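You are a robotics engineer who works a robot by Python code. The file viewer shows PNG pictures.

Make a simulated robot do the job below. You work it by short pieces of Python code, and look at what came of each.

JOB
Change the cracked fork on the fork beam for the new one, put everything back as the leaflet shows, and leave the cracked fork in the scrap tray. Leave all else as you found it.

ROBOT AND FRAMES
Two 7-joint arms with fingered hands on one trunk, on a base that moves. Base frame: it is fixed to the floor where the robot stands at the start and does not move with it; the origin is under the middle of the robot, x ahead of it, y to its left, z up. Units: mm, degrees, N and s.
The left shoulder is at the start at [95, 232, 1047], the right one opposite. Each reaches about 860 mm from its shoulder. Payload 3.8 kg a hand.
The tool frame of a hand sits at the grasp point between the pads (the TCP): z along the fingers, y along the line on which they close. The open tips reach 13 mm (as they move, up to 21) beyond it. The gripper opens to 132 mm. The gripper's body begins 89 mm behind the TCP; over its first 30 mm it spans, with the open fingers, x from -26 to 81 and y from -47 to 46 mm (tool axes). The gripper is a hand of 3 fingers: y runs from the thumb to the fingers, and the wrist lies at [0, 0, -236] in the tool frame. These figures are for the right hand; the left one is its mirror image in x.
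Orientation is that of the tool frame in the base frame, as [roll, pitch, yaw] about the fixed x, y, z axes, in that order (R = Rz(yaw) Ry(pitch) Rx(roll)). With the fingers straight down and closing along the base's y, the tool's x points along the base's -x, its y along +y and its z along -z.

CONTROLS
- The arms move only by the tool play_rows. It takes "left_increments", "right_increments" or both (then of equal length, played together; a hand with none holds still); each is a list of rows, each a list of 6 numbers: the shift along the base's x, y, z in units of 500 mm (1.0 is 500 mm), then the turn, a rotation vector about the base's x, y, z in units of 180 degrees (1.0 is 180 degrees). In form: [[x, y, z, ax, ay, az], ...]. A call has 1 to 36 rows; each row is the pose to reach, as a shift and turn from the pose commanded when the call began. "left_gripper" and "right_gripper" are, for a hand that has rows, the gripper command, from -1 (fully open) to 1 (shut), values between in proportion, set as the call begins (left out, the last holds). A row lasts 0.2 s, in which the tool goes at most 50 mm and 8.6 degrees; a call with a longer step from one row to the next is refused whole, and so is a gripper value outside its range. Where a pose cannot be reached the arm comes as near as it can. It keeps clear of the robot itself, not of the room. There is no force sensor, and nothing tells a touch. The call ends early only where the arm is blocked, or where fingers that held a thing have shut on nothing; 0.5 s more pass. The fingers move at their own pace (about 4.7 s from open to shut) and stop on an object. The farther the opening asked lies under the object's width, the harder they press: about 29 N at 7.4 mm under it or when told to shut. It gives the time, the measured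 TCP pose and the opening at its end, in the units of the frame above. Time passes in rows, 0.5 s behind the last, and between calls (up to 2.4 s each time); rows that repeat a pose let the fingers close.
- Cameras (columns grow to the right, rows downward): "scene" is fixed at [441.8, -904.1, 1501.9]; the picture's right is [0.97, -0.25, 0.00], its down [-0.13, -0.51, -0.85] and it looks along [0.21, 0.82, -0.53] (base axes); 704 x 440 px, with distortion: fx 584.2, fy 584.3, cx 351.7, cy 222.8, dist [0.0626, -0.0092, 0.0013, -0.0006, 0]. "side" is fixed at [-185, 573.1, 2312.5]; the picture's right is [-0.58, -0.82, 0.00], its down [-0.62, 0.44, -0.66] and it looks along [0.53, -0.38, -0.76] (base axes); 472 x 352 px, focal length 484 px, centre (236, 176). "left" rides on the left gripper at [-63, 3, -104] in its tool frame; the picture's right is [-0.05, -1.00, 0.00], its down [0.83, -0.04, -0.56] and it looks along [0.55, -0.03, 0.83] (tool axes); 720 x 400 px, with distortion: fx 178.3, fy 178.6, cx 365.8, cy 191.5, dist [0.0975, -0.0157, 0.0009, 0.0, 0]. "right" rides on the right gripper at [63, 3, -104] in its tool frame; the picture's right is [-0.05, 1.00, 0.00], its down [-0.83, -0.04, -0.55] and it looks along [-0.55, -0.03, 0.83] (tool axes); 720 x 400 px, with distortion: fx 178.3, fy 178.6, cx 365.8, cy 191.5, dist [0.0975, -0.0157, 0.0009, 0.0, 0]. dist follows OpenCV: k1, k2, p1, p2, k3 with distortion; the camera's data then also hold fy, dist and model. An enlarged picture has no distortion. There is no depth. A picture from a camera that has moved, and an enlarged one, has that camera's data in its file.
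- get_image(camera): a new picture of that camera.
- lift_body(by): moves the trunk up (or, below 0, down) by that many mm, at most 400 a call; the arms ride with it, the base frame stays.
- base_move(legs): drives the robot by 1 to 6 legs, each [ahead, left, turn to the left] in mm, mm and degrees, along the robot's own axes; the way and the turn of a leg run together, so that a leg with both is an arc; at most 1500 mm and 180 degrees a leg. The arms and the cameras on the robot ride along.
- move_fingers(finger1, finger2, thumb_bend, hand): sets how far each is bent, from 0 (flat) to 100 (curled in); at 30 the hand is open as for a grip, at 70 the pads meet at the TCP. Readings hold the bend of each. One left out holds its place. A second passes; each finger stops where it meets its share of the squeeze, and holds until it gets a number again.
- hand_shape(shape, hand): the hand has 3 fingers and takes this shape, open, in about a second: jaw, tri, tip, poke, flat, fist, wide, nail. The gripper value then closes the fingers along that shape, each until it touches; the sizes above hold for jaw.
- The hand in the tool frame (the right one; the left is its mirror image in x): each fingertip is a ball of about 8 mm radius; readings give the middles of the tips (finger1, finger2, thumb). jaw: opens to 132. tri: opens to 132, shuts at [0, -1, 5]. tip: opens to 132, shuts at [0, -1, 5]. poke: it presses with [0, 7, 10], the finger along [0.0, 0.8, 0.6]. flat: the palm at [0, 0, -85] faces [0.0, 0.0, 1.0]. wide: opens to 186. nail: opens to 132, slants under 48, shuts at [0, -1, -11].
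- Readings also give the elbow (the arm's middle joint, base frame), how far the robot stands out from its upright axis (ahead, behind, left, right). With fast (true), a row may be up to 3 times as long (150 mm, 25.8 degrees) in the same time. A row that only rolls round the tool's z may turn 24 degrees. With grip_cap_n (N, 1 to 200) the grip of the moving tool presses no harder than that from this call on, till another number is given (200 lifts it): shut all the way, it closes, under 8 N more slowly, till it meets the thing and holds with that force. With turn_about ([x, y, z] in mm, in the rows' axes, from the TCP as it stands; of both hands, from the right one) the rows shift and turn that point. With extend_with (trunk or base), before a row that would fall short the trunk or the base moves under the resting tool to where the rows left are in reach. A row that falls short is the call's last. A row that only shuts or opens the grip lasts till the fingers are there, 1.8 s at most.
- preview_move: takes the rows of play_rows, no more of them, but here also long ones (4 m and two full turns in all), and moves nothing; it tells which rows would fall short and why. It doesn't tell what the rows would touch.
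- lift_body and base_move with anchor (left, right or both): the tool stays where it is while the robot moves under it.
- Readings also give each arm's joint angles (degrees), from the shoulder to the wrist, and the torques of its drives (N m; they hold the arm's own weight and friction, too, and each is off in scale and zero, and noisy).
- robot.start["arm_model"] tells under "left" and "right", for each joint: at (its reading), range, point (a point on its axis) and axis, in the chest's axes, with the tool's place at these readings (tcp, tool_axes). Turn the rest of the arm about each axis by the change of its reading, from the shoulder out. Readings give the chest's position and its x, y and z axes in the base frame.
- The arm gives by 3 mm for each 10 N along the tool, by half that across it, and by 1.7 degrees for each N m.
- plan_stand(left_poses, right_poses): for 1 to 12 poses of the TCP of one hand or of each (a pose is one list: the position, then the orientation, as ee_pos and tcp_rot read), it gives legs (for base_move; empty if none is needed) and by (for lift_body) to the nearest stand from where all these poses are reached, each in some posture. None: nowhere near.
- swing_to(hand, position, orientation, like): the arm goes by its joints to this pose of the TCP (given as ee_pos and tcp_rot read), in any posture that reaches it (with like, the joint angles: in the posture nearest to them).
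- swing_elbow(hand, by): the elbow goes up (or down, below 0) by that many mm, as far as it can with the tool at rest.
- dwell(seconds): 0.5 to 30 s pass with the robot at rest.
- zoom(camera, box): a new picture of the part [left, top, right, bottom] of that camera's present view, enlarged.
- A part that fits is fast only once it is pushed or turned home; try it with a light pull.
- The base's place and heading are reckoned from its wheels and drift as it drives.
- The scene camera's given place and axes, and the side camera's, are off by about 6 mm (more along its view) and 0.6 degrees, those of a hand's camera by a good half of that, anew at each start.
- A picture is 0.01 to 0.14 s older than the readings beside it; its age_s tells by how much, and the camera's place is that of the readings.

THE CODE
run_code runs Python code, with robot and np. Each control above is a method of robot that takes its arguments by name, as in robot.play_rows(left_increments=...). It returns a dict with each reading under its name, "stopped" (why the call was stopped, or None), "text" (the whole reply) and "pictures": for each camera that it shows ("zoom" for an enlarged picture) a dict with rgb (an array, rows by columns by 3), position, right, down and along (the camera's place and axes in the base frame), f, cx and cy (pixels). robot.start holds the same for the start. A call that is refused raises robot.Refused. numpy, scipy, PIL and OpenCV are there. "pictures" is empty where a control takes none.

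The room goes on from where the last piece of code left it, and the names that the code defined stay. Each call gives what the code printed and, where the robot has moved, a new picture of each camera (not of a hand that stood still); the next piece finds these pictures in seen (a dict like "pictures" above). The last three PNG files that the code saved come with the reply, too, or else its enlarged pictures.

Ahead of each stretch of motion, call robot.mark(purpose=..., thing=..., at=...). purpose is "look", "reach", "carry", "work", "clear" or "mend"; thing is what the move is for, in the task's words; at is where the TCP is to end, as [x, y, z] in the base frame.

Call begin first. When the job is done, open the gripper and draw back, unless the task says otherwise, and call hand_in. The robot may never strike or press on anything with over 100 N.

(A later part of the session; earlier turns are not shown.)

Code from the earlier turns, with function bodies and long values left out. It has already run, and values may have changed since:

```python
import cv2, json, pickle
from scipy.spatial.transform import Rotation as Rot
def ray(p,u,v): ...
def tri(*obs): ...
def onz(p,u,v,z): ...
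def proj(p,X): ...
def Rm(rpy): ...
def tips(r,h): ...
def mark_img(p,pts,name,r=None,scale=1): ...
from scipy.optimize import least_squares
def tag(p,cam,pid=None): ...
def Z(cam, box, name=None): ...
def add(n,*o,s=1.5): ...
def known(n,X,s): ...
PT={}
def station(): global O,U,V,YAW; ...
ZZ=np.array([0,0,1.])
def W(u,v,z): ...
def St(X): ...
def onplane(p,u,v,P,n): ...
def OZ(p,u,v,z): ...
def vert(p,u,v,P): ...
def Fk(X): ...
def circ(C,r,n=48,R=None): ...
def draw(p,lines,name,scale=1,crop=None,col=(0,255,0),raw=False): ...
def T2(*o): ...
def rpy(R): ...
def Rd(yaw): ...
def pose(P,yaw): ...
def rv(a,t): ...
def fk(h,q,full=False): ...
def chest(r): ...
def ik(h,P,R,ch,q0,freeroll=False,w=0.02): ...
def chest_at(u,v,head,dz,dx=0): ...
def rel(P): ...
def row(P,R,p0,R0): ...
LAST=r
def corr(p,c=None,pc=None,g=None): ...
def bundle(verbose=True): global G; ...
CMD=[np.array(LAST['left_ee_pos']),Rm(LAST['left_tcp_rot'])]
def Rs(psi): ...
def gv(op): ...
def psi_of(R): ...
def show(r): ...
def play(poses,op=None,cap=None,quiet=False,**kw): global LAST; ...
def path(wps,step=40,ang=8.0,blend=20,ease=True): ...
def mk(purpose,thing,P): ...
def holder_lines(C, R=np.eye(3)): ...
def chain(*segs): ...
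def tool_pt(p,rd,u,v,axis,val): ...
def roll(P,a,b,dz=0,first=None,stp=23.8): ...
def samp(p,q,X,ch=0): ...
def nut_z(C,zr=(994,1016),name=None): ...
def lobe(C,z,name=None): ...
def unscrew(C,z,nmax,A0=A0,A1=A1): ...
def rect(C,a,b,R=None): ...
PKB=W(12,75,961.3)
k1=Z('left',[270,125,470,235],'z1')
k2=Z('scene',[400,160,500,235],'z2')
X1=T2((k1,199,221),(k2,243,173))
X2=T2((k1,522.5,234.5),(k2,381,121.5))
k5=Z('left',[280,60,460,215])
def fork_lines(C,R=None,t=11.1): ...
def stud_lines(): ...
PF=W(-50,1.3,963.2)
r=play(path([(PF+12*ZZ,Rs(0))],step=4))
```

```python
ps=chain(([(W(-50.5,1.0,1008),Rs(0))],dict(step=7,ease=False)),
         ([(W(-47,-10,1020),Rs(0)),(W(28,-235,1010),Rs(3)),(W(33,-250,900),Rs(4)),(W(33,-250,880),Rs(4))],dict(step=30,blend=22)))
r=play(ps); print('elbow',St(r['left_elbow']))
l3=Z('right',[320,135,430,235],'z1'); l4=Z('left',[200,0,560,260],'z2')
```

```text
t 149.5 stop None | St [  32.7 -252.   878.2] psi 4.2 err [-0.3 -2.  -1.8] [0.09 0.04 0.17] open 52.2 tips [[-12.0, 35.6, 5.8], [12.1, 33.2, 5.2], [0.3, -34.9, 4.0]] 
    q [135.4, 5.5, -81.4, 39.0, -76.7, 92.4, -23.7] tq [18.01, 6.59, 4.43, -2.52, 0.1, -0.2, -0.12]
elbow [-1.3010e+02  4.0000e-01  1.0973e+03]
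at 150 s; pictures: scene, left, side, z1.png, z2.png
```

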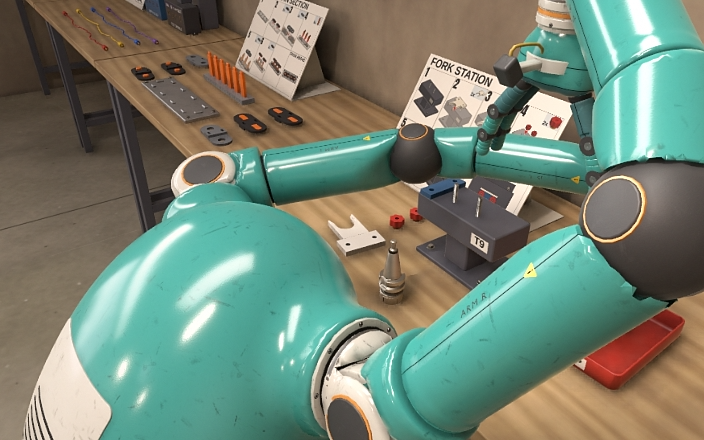

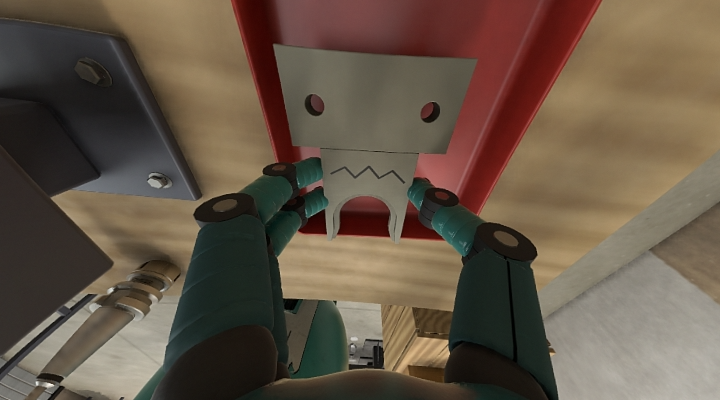

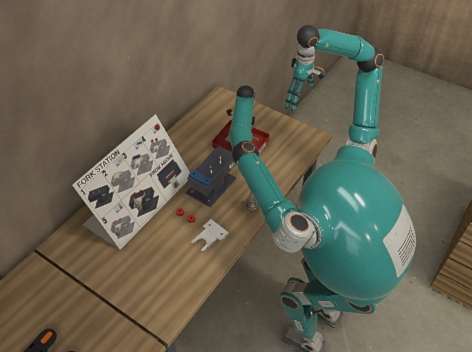

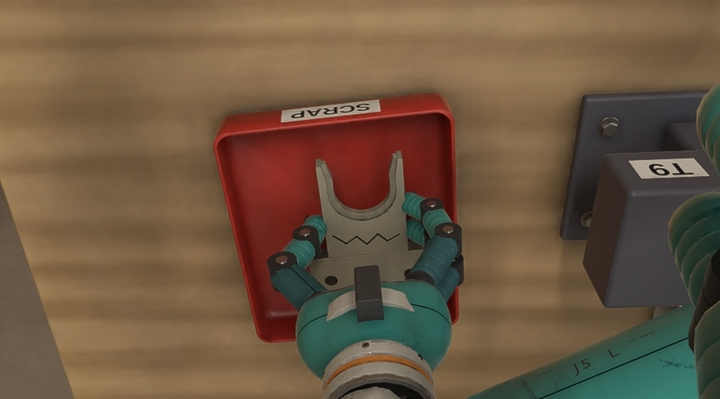

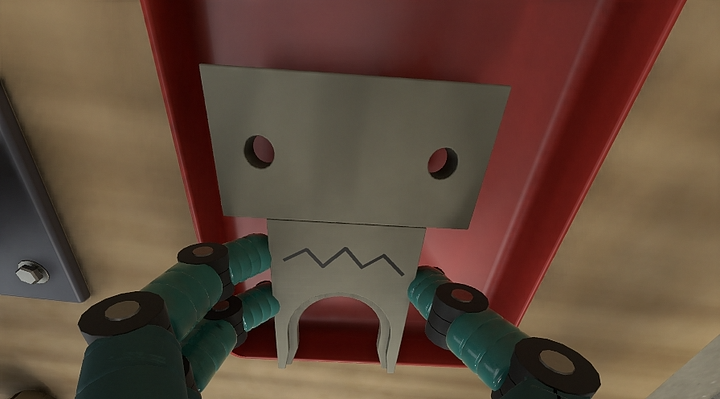

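```python
print([St(OZ(l3,u,v,856)) for u,v in[(219,141),(451,113),(261,341)]],[St(OZ(l3,u,v,879)) for u,v in[(320,165),(398,157)]])
PT_=W(35,-251,838.5)
r=play(chain(([(PT_+8*ZZ,Rs(4))],dict(step=14)),([(PT_,Rs(4))],dict(step=4,ease=False)))); print('elbow',St(r['left_elbow']))
l3=Z('right',[320,135,430,235],'z1'); l4=Z('left',[200,0,560,260],'z2')
```

```text
[array([ -25. , -351.6,  856. ]), array([ -39.2, -189.8,  856. ]), array([ 165.5, -340. ,  856. ])] [array([ -15.3, -280.8,  879. ]), array([ -19.1, -227.8,  879. ])]
t 151.0 stop None | St [  35.4 -250.7  838.6] psi 4.2 err [0.4 0.3 0.1] [0.09 0.04 0.17] open 52.2 tips [[-12.0, 35.6, 5.8], [12.1, 33.2, 5.2], [0.3, -34.9, 4.0]] 
    q [131.8, 5.0, -83.0, 40.4, -78.4, 88.9, -23.0] tq [18.55, 5.34, 4.33, -2.66, 0.11, -0.05, -0.15]
elbow [-1.2660e+02  9.0000e-01  1.0774e+03]
at 151 s; pictures: scene, left, side, z1.png, z2.png
```

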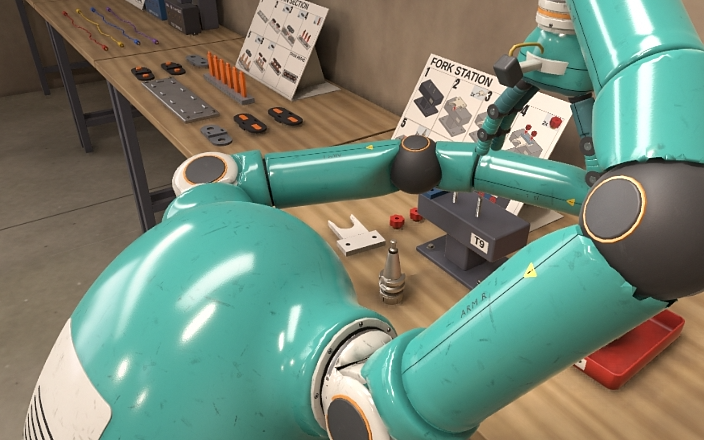

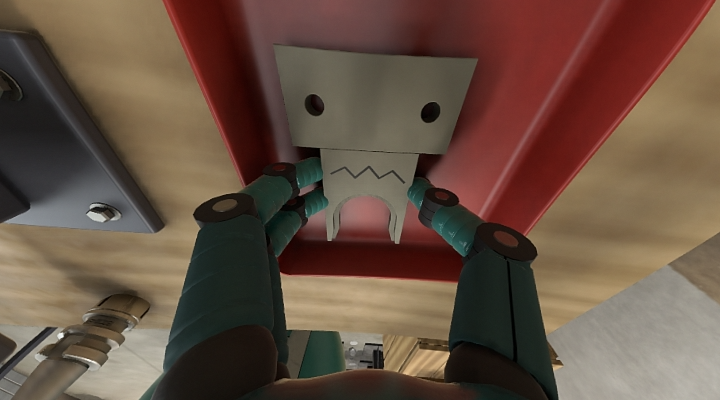

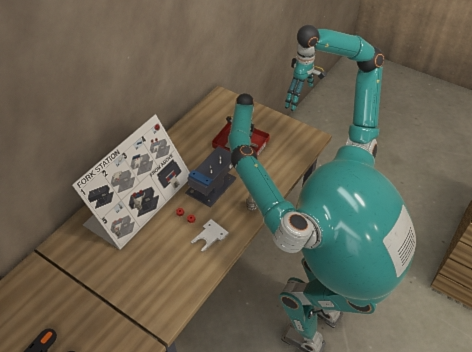

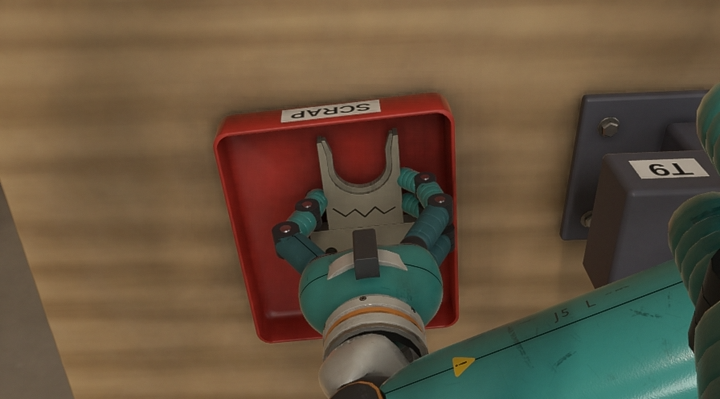

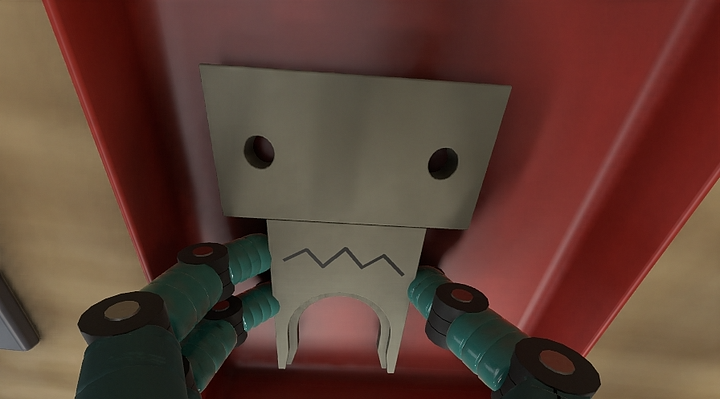

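```python
PT2=PT_-3.0*ZZ
r=play([(PT2,Rs(4))])
mk('clear','cracked fork',PT2+60*ZZ)
hN=(PT['nf_h1']+PT['nf_h2'])/2
fv=(PT['nf_h2']-PT['nf_h1'])+(PT['nf_r2']-PT['nf_r1'])+(PT['nf_f2']-PT['nf_f1']); fv[2]=0; fv/=np.linalg.norm(fv); fu=np.array([fv[1],-fv[0],0])
PSN=np.degrees(np.arctan2(fu[1],fu[0]))-YAW; GN=hN-49.5*fu+0.5*fv; GN[2]=0; print(St(hN),PSN,St(GN))
r=play([(PT2,Rs(4))],op=70)
l4=Z('left',[200,0,560,260],'z1')
mk('reach','new fork',GN+834*ZZ)
ps=path([(PT2+50*ZZ,Rs(4)),(W(20,-232,1000),Rs(-5)),(W(-30,-120,1035),Rs(-28)),(W(-90,90,1030),Rs(-68)),(GN+965*ZZ,Rs(PSN+6)),(GN+868*ZZ,Rs(PSN))],step=42,ang=8.4,blend=30)
print(len(ps)); r=play(ps)
m1=Z('left',[270,50,470,215])
draw(m1,fork_lines(hN,np.c_[fu,fv,ZZ]),'z2',2,(100,0,620,399))
l3=Z('right',[320,135,430,235],'z3')
```

```text
t 151.5 stop None | St [  35.4 -250.5  838.2] psi 4.3 err [0.4 0.5 2.7] [ 0.22 -0.01  0.27] open 53.0 tips [[-12.0, 35.6, 5.8], [12.1, 33.2, 5.2], [0.3, -34.9, 4.0]] 
    q [131.7, 4.9, -83.0, 40.3, -78.5, 88.9, -23.1] tq [15.72, 4.18, 3.28, -2.54, 0.23, -0.09, -0.19]
[-114.4  165.3  833.3] -97.92052815948249 [-107.1  214.3    0. ]
t 153.0 stop None | St [  35.2 -251.1  838.3] psi 4.2 err [ 0.2 -0.1  2.8] [ 0.22 -0.01  0.17] open 73.8 tips [[-11.7, 46.0, 5.0], [11.9, 45.6, 4.9], [0.4, -45.0, 3.9]] 
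    q [131.8, 4.7, -83.1, 40.0, -78.5, 89.0, -23.2] tq [15.02, 4.91, 3.0, -2.54, 0.08, 0.06, -0.15]
19
t 157.3 stop None | St [-106.   213.8  870. ] psi -97.9 err [ 1.1 -0.5  2. ] [-0.08 -0.12 -0.01] open 70.5 tips [[-12.4, 43.2, 5.1], [10.8, 43.6, 4.5], [-0.7, -44.0, 3.7]] 
    q [107.3, 99.4, -66.1, 129.5, -75.2, 87.7, -131.6] tq [8.02, 4.39, 6.11, -3.1, 0.21, -0.14, -0.16]
at 157 s; pictures: scene, left, side, z1.png, z2.png, z3.png
```

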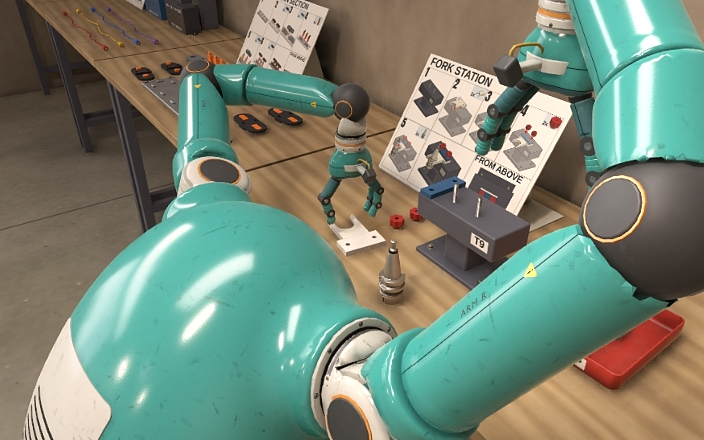

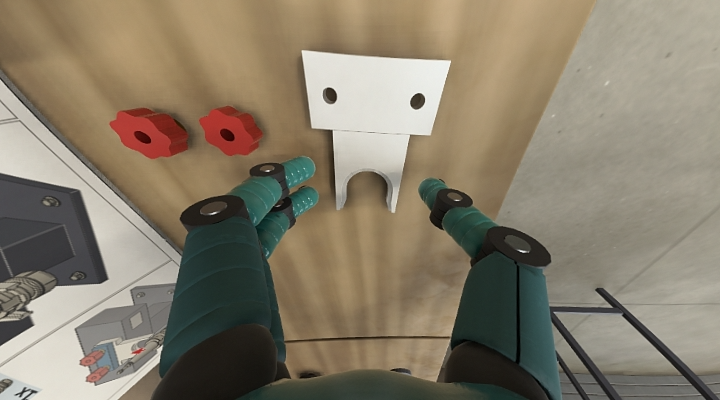

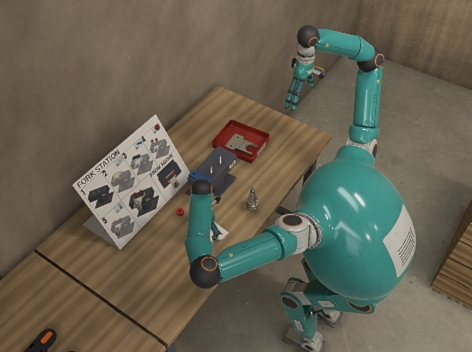

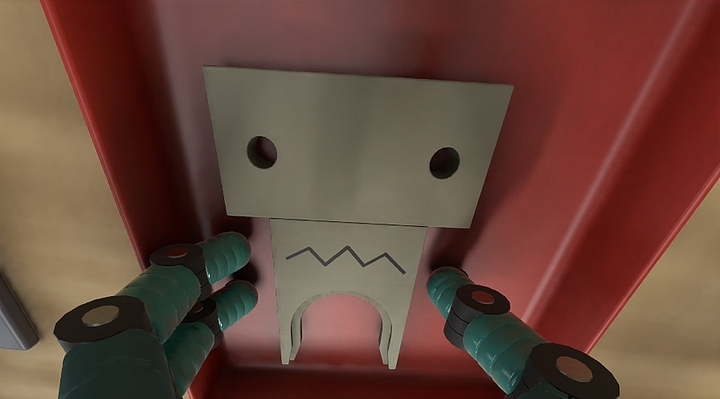

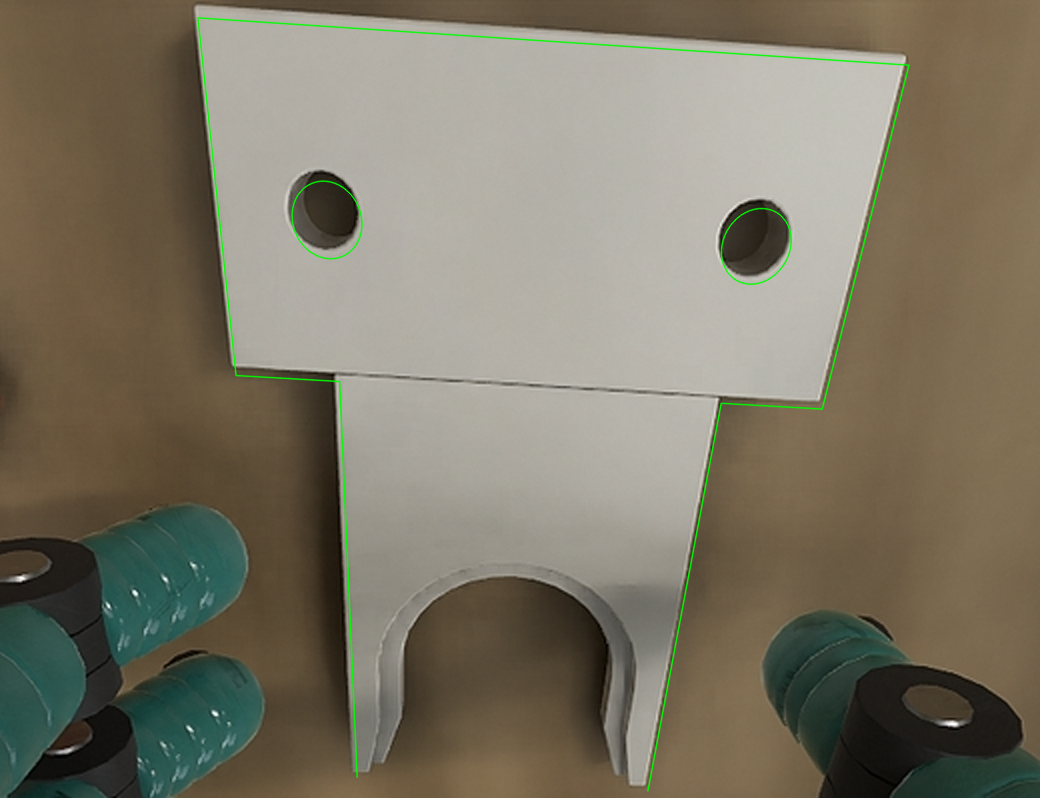

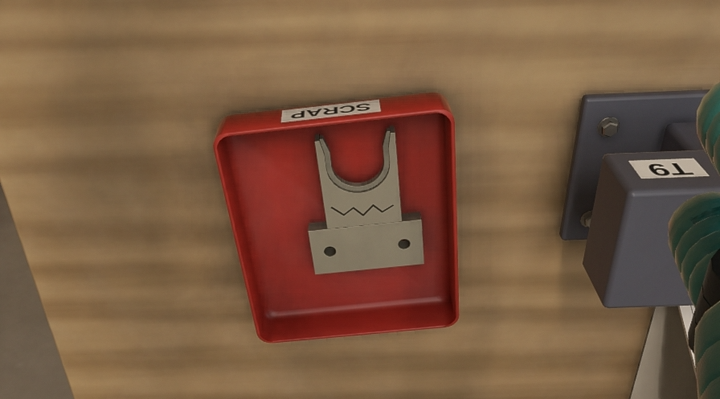

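```python
PG2=GN-0.5*U-0.7*V+832.9*ZZ
r=play(chain(([(PG2+7*ZZ,Rs(PSN))],dict(step=14)),([(PG2,Rs(PSN))],dict(step=3.5,ease=False))))
r=play([(PG2,Rs(PSN))],op=49)
m2=Z('left',[260,30,490,250],'z1')
mk('carry','new fork',W(-49.5,0.5,964))
r=play(path([(PG2+20*ZZ,Rs(PSN))],step=7))
m3=Z('left',[260,30,490,250],'z2'); m4=Z('scene',[305,185,405,262],'z3')
```

```text
t 158.9 stop None | St [-108.1  214.3  834.1] psi -97.8 err [-0.5  0.7  1.2] [-0.15 -0.24  0.09] open 70.3 tips [[-12.4, 43.2, 5.1], [10.8, 43.6, 4.5], [-0.7, -44.0, 3.7]] 
    q [102.7, 98.6, -67.9, 131.1, -80.2, 83.0, -130.4] tq [6.65, 4.66, 5.36, -2.02, 0.25, -0.24, -0.14]
t 160.0 stop None | St [-108.1  214.3  833.7] psi -97.9 err [-0.5  0.7  0.8] [-0.15 -0.24 -0.01] open 52.9 tips [[-11.6, 37.0, 5.4], [12.2, 34.3, 5.3], [-0.2, -33.2, 3.1]] 
    q [102.6, 98.7, -67.9, 131.2, -80.3, 82.8, -130.4] tq [7.32, 4.76, 5.34, -2.22, 0.35, 0.09, -0.16]
t 161.1 stop None | St [-107.4  213.   852.7] psi -97.8 err [ 0.2 -0.6 -0.2] [-0.05 -0.22  0.09] open 52.9 tips [[-11.7, 36.4, 4.3], [12.2, 34.3, 5.3], [-0.5, -34.1, 2.9]] 
    q [104.4, 99.0, -66.2, 130.6, -77.6, 85.5, -130.7] tq [8.41, 4.55, 6.38, -3.07, 0.23, -0.07, -0.2]
at 161 s; pictures: scene, left, side, z1.png, z2.png, z3.png
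```

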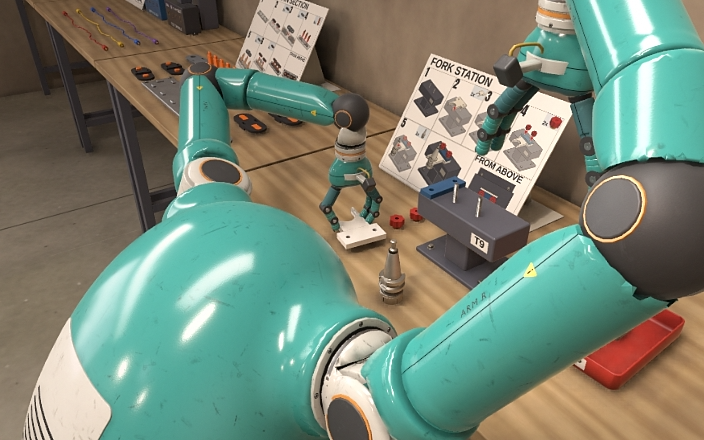

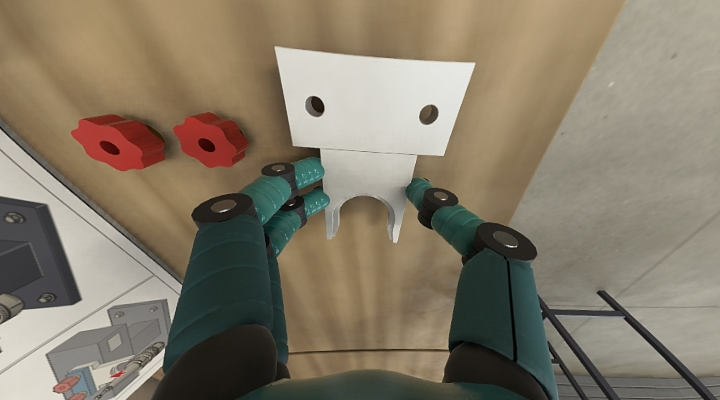

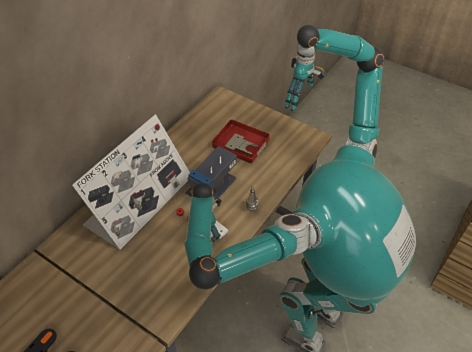

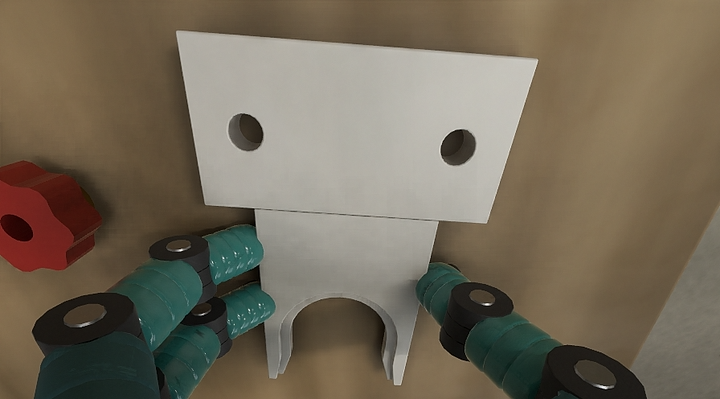

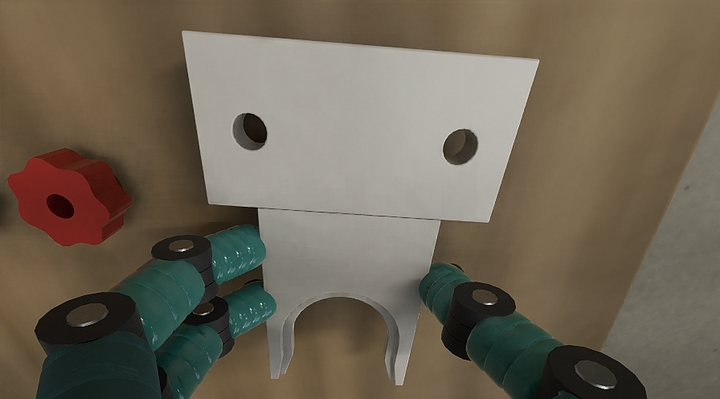

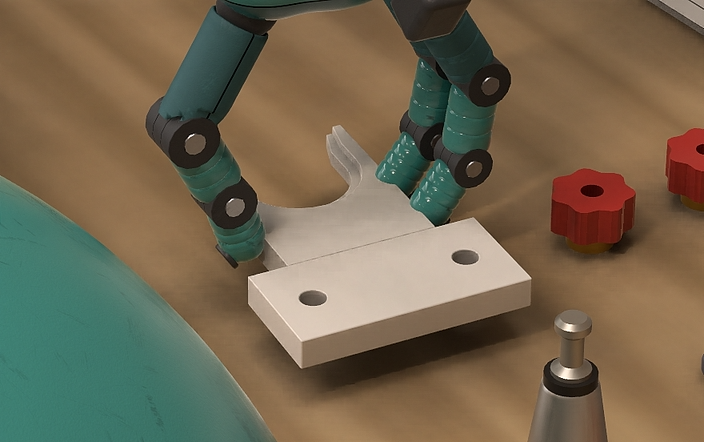

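```python
def pnp(obs,C0,R0,prior=None):
    def f(x):
        R=cv2.Rodrigues(np.radians(x[3:]))[0]@R0
        e=[ (proj(q,C0+x[:3]+R@np.array(m,float))[0]-[u,v])/s for q,m,u,v,s in ob]
        if prior is not None: e.append(x/prior)
        return np.concatenate(e)
    ob=[(corr(o[0]),o[1],o[2],o[3],o[4] if len(o)>4 else 1.) for o in obs]
    s=least_squares(f,np.zeros(6)); return C0+s.x[:3],cv2.Rodrigues(np.radians(s.x[3:]))[0]@R0,np.abs(s.fun).max().round(1)
Pm,Rr=np.array(LAST['left_ee_pos']),Rm(LAST['left_tcp_rot'])
C,R,e=pnp([(m3,(21.8,44.7,0),182,31),(m3,(21.8,-44.7,0),539,59.5),(m3,(-21.8,44.7,0),209,203.5),(m3,(-21.8,-44.7,0),489.5,221.5),(m3,(0,29.85,0),250,131.5),(m3,(0,-29.85,0),460.5,146.5),(m3,(-99.5,29.1,0),272,379),(m3,(-99.5,-29.1,0),403,385)],hN+20*ZZ,np.c_[fu,fv,ZZ])
Ct,Rt=Rr.T@(C-Pm),Rr.T@R; print(Ct.round(2),np.degrees(Rot.from_matrix(Rt@np.diag([-1,1,-1])).as_rotvec()).round(2),e)
RST=np.c_[U,V,ZZ]
def tool_for(Cw,Rw,Ct,Rt):
    R=Rw@Rt.T; return Cw-R@Ct,R
PA,RA=tool_for(W(0,0,1009),RST,Ct,Rt); print(St(PA),psi_of(RA))
ps=path([(GN+965*ZZ,Rs(PSN+15)),(W(-95,170,1025),Rs(-62)),(PA+20*ZZ+8*V,Rs(-4)),(PA,RA)],step=30,ang=8.4,blend=22)
r=play(ps)
n1=Z('left',[260,30,490,250],'z1'); n2=Z('scene',[400,145,510,228],'z2'); n3=Z('left',[295,75,450,140])
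draw(n3,stud_lines(),'z3',2)
```

```text
[-47.62   0.3    2.47] [0.02 1.23 0.54] 0.7
[-4.7700e+01 -8.0000e-01  1.0105e+03] 0.5359593574863766
t 164.6 stop None | St [ -44.4   -1.9 1008.6] psi 0.5 err [ 3.3 -1.1 -1.9] [ 0.18 -0.22 -0.07] open 52.9 tips [[-11.7, 36.4, 4.3], [12.2, 34.3, 5.3], [-0.5, -34.1, 2.9]] 
    q [138.5, 58.0, -72.8, 101.2, -65.8, 100.5, -12.7] tq [14.56, 2.94, 6.89, -3.56, 0.19, -0.02, -0.12]
at 165 s; pictures: scene, left, side, z1.png, z2.png, z3.png
```

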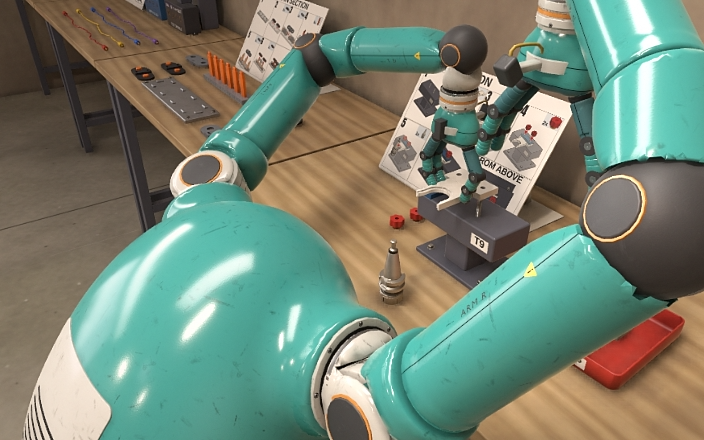

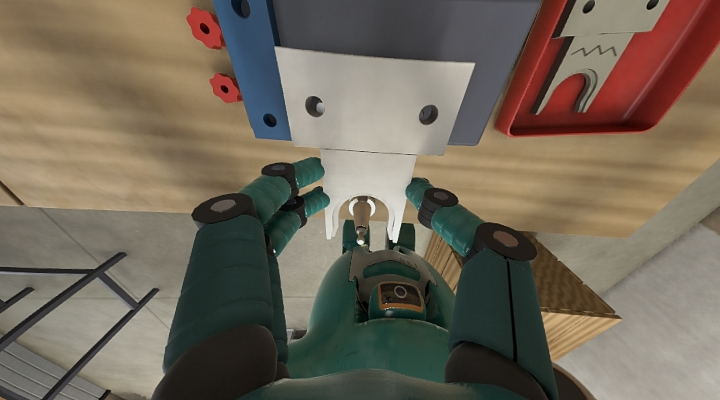

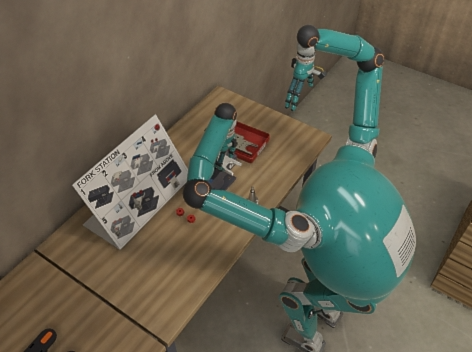

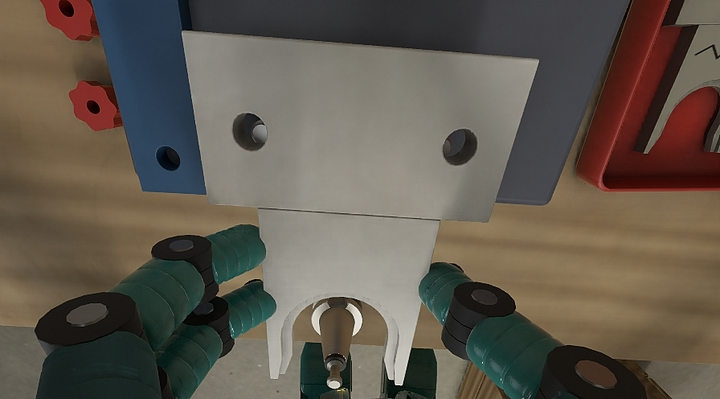

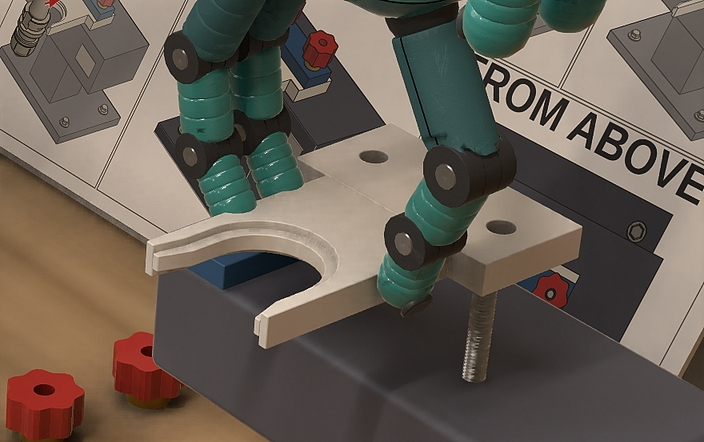

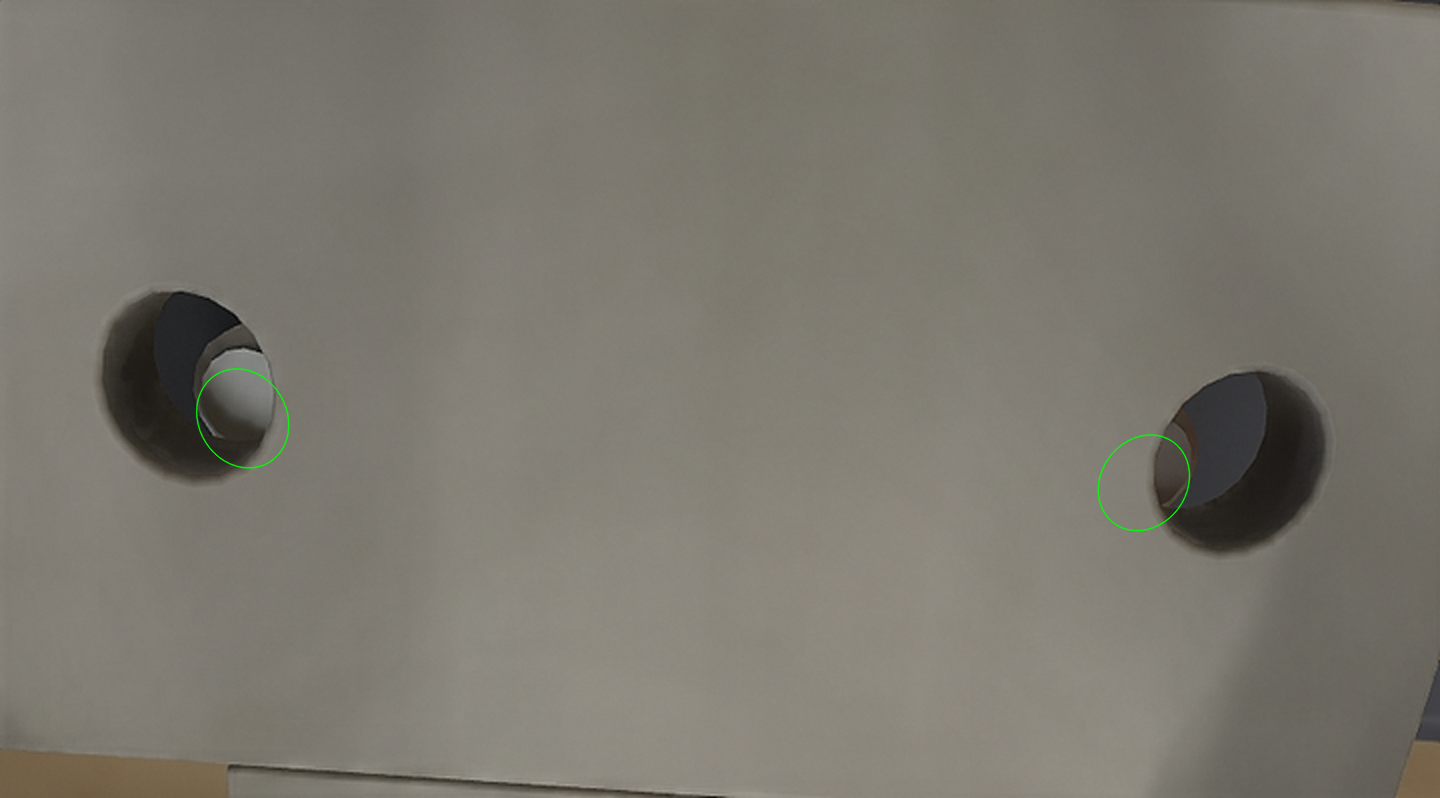

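```python
def joint(obj,world,C0,R0,oprior=None):
    """obj: (pic,model pt,u,v[,s]); world: (pic,X,u,v[,s]); solves the part's pose and the error of the hand's reading"""
    Pm,Rr=np.array(LAST['left_ee_pos']),Rm(LAST['left_tcp_rot'])
    def cam(p,x):
        q=corr(p)
        if p['cam']=='left':
            D=cv2.Rodrigues(np.radians(x[9:12]))[0]
            q['position']=Pm+x[6:9]+D@(q['position']-Pm)
            for k in('right','down','along'): q[k]=D@q[k]
        return q
    def f(x):
        R=cv2.Rodrigues(np.radians(x[3:6]))[0]@R0
        e=[(proj(cam(o[0],x),C0+x[:3]+R@np.array(o[1],float))[0]-o[2:4])/(o[4] if len(o)>4 else 1) for o in obj]
        e+=[(proj(cam(o[0],x),o[1])[0]-o[2:4])/(o[4] if len(o)>4 else 1) for o in world]
        if oprior is not None: e.append(x[:6]/oprior)
        return np.concatenate(e+[x[6:]/[.8,.8,.8,.15,.15,.15]])
    s=least_squares(f,np.zeros(12)); x=s.x
    C=C0+x[:3]; R=cv2.Rodrigues(np.radians(x[3:6]))[0]@R0
    Pt=Pm+x[6:9]; Rt_=cv2.Rodrigues(np.radians(x[9:12]))[0]@Rr
    print('part',St(C),'rot(u,v,z)',(RST.T@x[3:6]).round(2),'| tcp true',St(Pt),'cmd',St(CMD[0]),'maxres',np.abs(s.fun).max().round(1))
    return C,R,Pt,Rt_
FH=lambda p:[(p,(21.8,44.7,0),182,31),(p,(21.8,-44.7,0),539,59.5),(p,(-21.8,44.7,0),209,203.5),(p,(-21.8,-44.7,0),489.5,221.5),(p,(0,29.85,0),250,131.5),(p,(0,-29.85,0),460.5,146.5),(p,(-99.5,29.1,0),272,379),(p,(-99.5,-29.1,0),403,385)]
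C,R,Pt,Rtt=joint(FH(n1)+[(n3,(0,29.85,0),93.5,192.5),(n3,(0,-29.85,0),619.5,231),(n2,(0,29.85,0),374,156.5),(n2,(0,-29.85,0),501,227),(n2,(21.8,-44.7,0),582,226),(n2,(-21.8,-44.7,0),485,264),(n2,(-21.8,-44.7,-11.1),483,296),(n2,(21.8,44.7,0),389,124),(n2,(-99.5,-29.1,0),268,318,2),(n2,(-99.5,29.1,0),147,241,2)],
   [(n3,W(0,29.85,990.7),122.8,198.3,1.5),(n3,W(0,-29.85,990.7),572.8,233.8,2.5)],W(0,0,1008),RST)
```

```text
part [ 3.1000e+00 -5.0000e-01  1.0082e+03] rot(u,v,z) [-0.3  -0.57  0.26] | tcp true [ -45.5   -1.8 1009.7] cmd [-4.7700e+01 -8.0000e-01  1.0105e+03] maxres 1.5
at 165 s; pictures: none, as the robot has not moved
```

```python
def corrected(C,R,Cw,Rw,Pt):
    D=Rw@R.T; Pn=Cw+D@(Pt-C); return CMD[0]+(Pn-Pt), D@CMD[1]
P1,R1=corrected(C,R,W(0,0,1004),RST,Pt); print(St(P1))
r=play(path([(P1,R1)],step=3))
n2=Z('scene',[400,145,510,228]); n3=Z('left',[295,75,450,140]); n1=Z('left',[260,30,490,250])
draw(n2,fork_lines(W(0,0,1004)),'z2',2,(120,90,620,400)); draw(n3,[],'z3',2)
```

```text
[ -50.7   -0.  1006.7]
t 165.5 stop None | St [-4.8900e+01 -7.0000e-01  1.0069e+03] psi 0.6 err [ 1.8 -0.7  0.2] [ 0.17 -0.2   0.3 ] open 52.9 tips [[-11.7, 36.4, 4.3], [12.2, 34.3, 5.3], [-0.5, -34.1, 2.9]] 
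    q [138.4, 58.1, -72.8, 101.7, -65.4, 100.7, -12.2] tq [14.12, 2.89, 6.55, -3.68, 0.07, -0.12, -0.21]
at 166 s; pictures: scene, left, side, z2.png, z3.png
```

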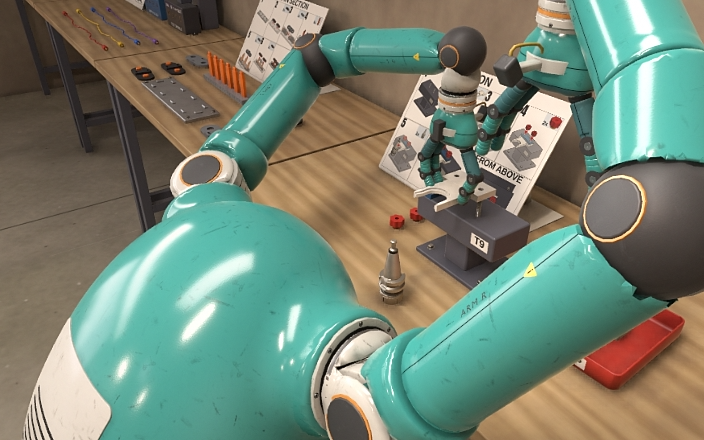

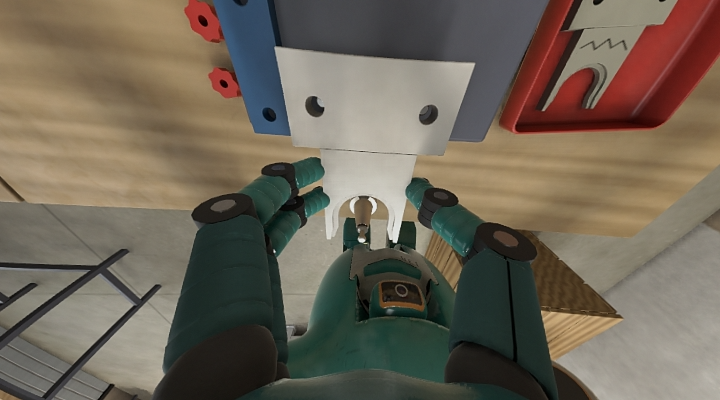

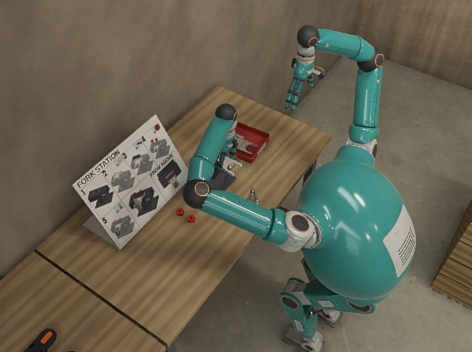

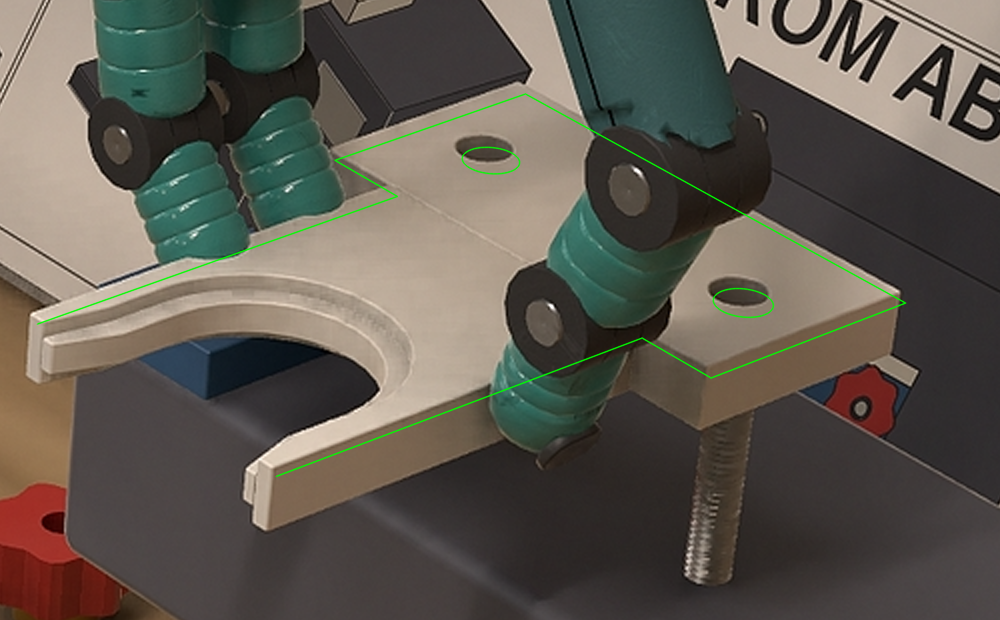

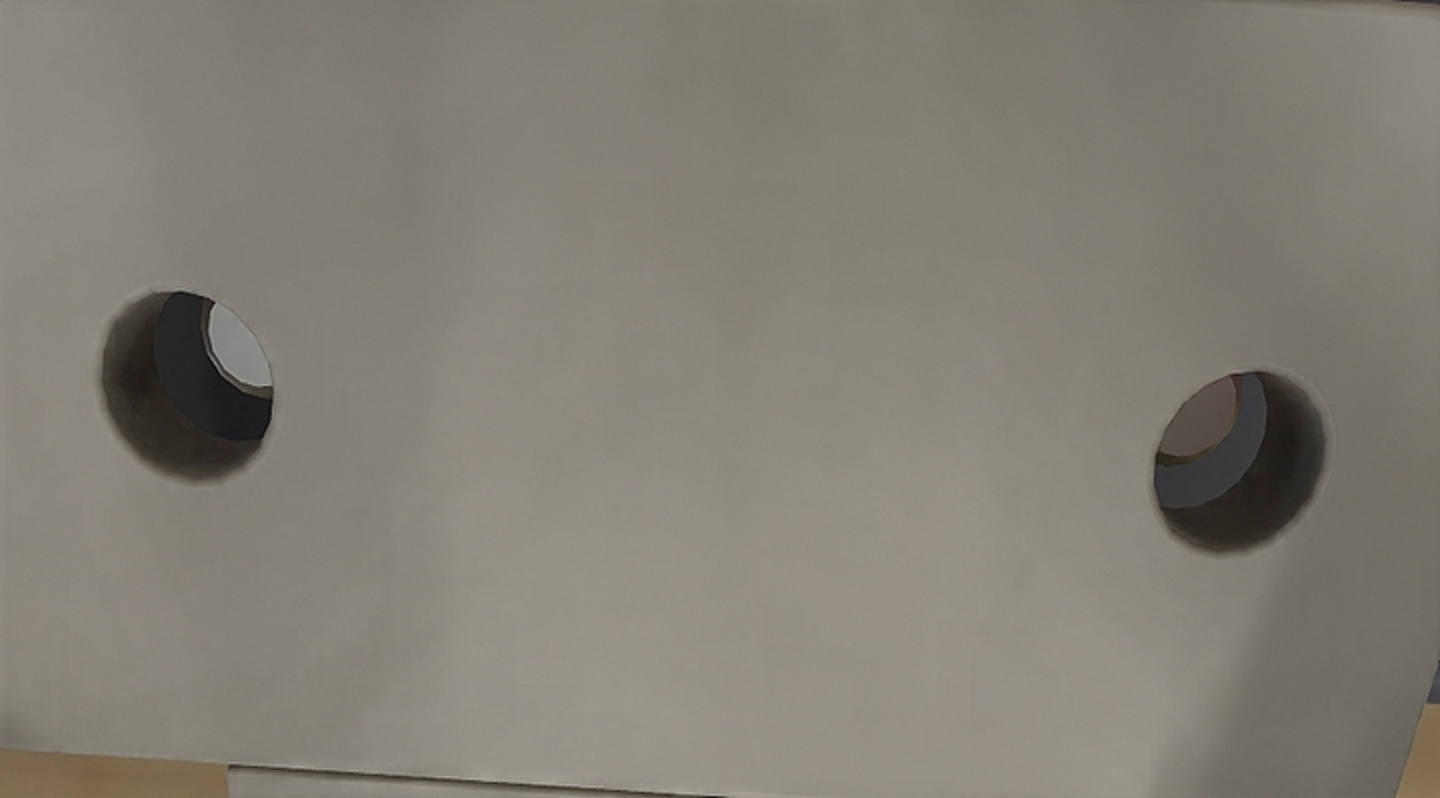

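```python
C,R,Pt,Rtt=joint(FH(n1)+[(n3,(0,29.85,0),93.5,192.5),(n3,(0,-29.85,0),619.5,231),(n2,(0,29.85,0),361.8,163.8),(n2,(0,-29.85,0),488.8,235.3),(n2,(21.8,-44.7,0),568.8,236.3),(n2,(-21.8,-44.7,0),471.8,273.8),(n2,(21.8,44.7,0),377.3,132.3),(n2,(-99.5,-29.1,0),255.5,323.5,2),(n2,(-99.5,29.1,0),135.5,247.5,2)],
   [(n3,W(0,29.85,990.7),126.8,167.8,1.5),(n3,W(0,-29.85,990.7),595.3,203.8,1.5)],W(0,0,1005),RST)
```

```text
part [-8.0000e-01  8.0000e-01  1.0057e+03] rot(u,v,z) [0.02 0.03 0.24] | tcp true [-5.0100e+01  1.0000e+00  1.0065e+03] cmd [ -50.7   -0.  1006.7] maxres 2.1
at 166 s; pictures: none, as the robot has not moved
```

```python
P1,R1=corrected(C,R,W(-0.2,0.1,998.8),RST,Pt)
r=play(path([(P1+4.5*ZZ,R1),(P1,R1)],step=2.5,blend=1))
n2=Z('scene',[400,145,510,228]); n3=Z('left',[295,75,450,140],'z3')
draw(n2,fork_lines(W(0,0,998.8)),'z2',2,(120,90,620,400))
```

```text
t 166.6 stop None | St [-4.8800e+01 -1.0000e+00  1.0002e+03] psi 0.2 err [ 1.3 -0.5  0.4] [ 0.2  -0.26  0.14] open 52.9 tips [[-11.7, 36.4, 4.3], [12.2, 34.3, 5.3], [-0.5, -34.1, 2.9]] 
    q [137.6, 58.2, -72.9, 102.7, -66.0, 100.0, -12.2] tq [14.04, 1.96, 6.52, -3.3, 0.29, -0.12, -0.21]
at 167 s; pictures: scene, left, side, z3.png, z2.png
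```

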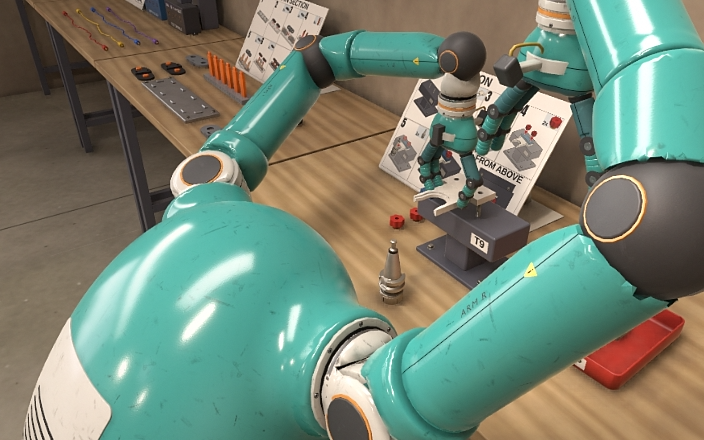

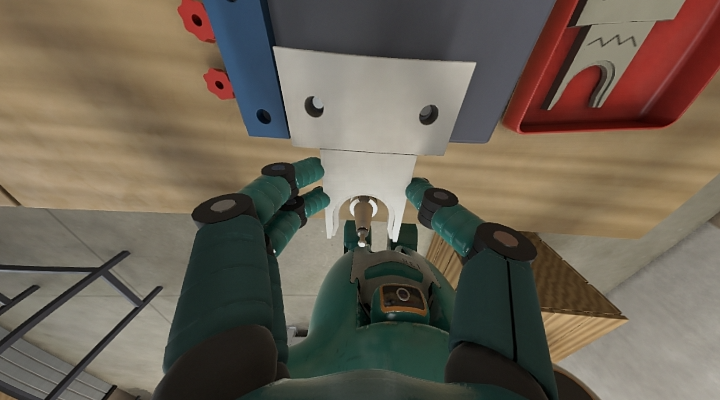

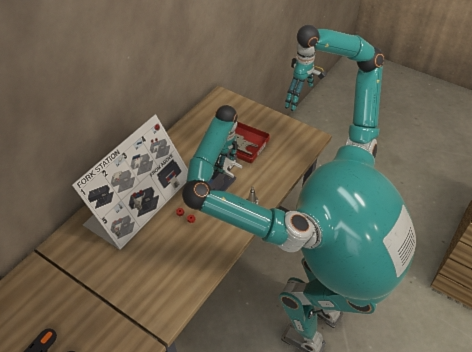

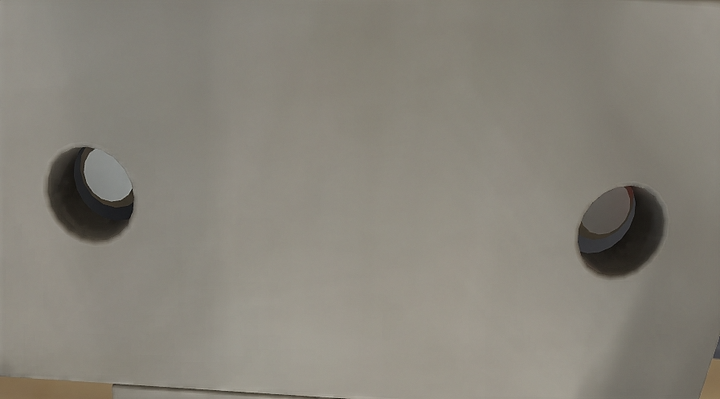

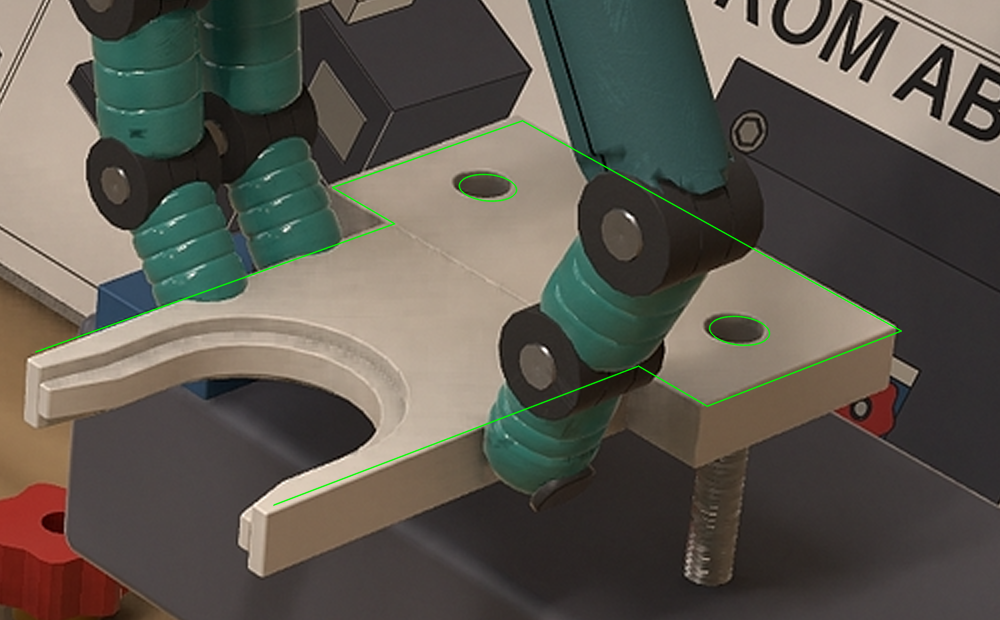

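```python
P2=CMD[0]+0.5*U; 
r=play(chain(([(P2-4*ZZ,R1)],dict(step=2,ease=False)),([(P2-31*ZZ,R1)],dict(step=5.5,ease=False)),([(P2-35.8*ZZ,R1)],dict(step=2.5,ease=False))))
n2=Z('scene',[400,155,510,238]); n3=Z('left',[260,30,490,250],'z3')
draw(n2,fork_lines(W(0,0,963.5)),'z2',2,(80,90,620,420))
```

```text
t 168.9 stop None | St [-4.920e+01 -4.000e-01  9.639e+02] psi 0.1 err [ 0.4  0.1 -0.1] [ 0.17 -0.16  0.04] open 52.9 tips [[-11.7, 36.4, 4.3], [12.2, 34.3, 5.3], [-0.5, -34.1, 2.9]] 
    q [134.0, 58.5, -73.9, 106.1, -69.0, 96.7, -11.1] tq [14.57, 2.37, 6.81, -3.23, 0.18, -0.09, -0.16]
at 169 s; pictures: scene, left, side, z3.png, z2.png
```

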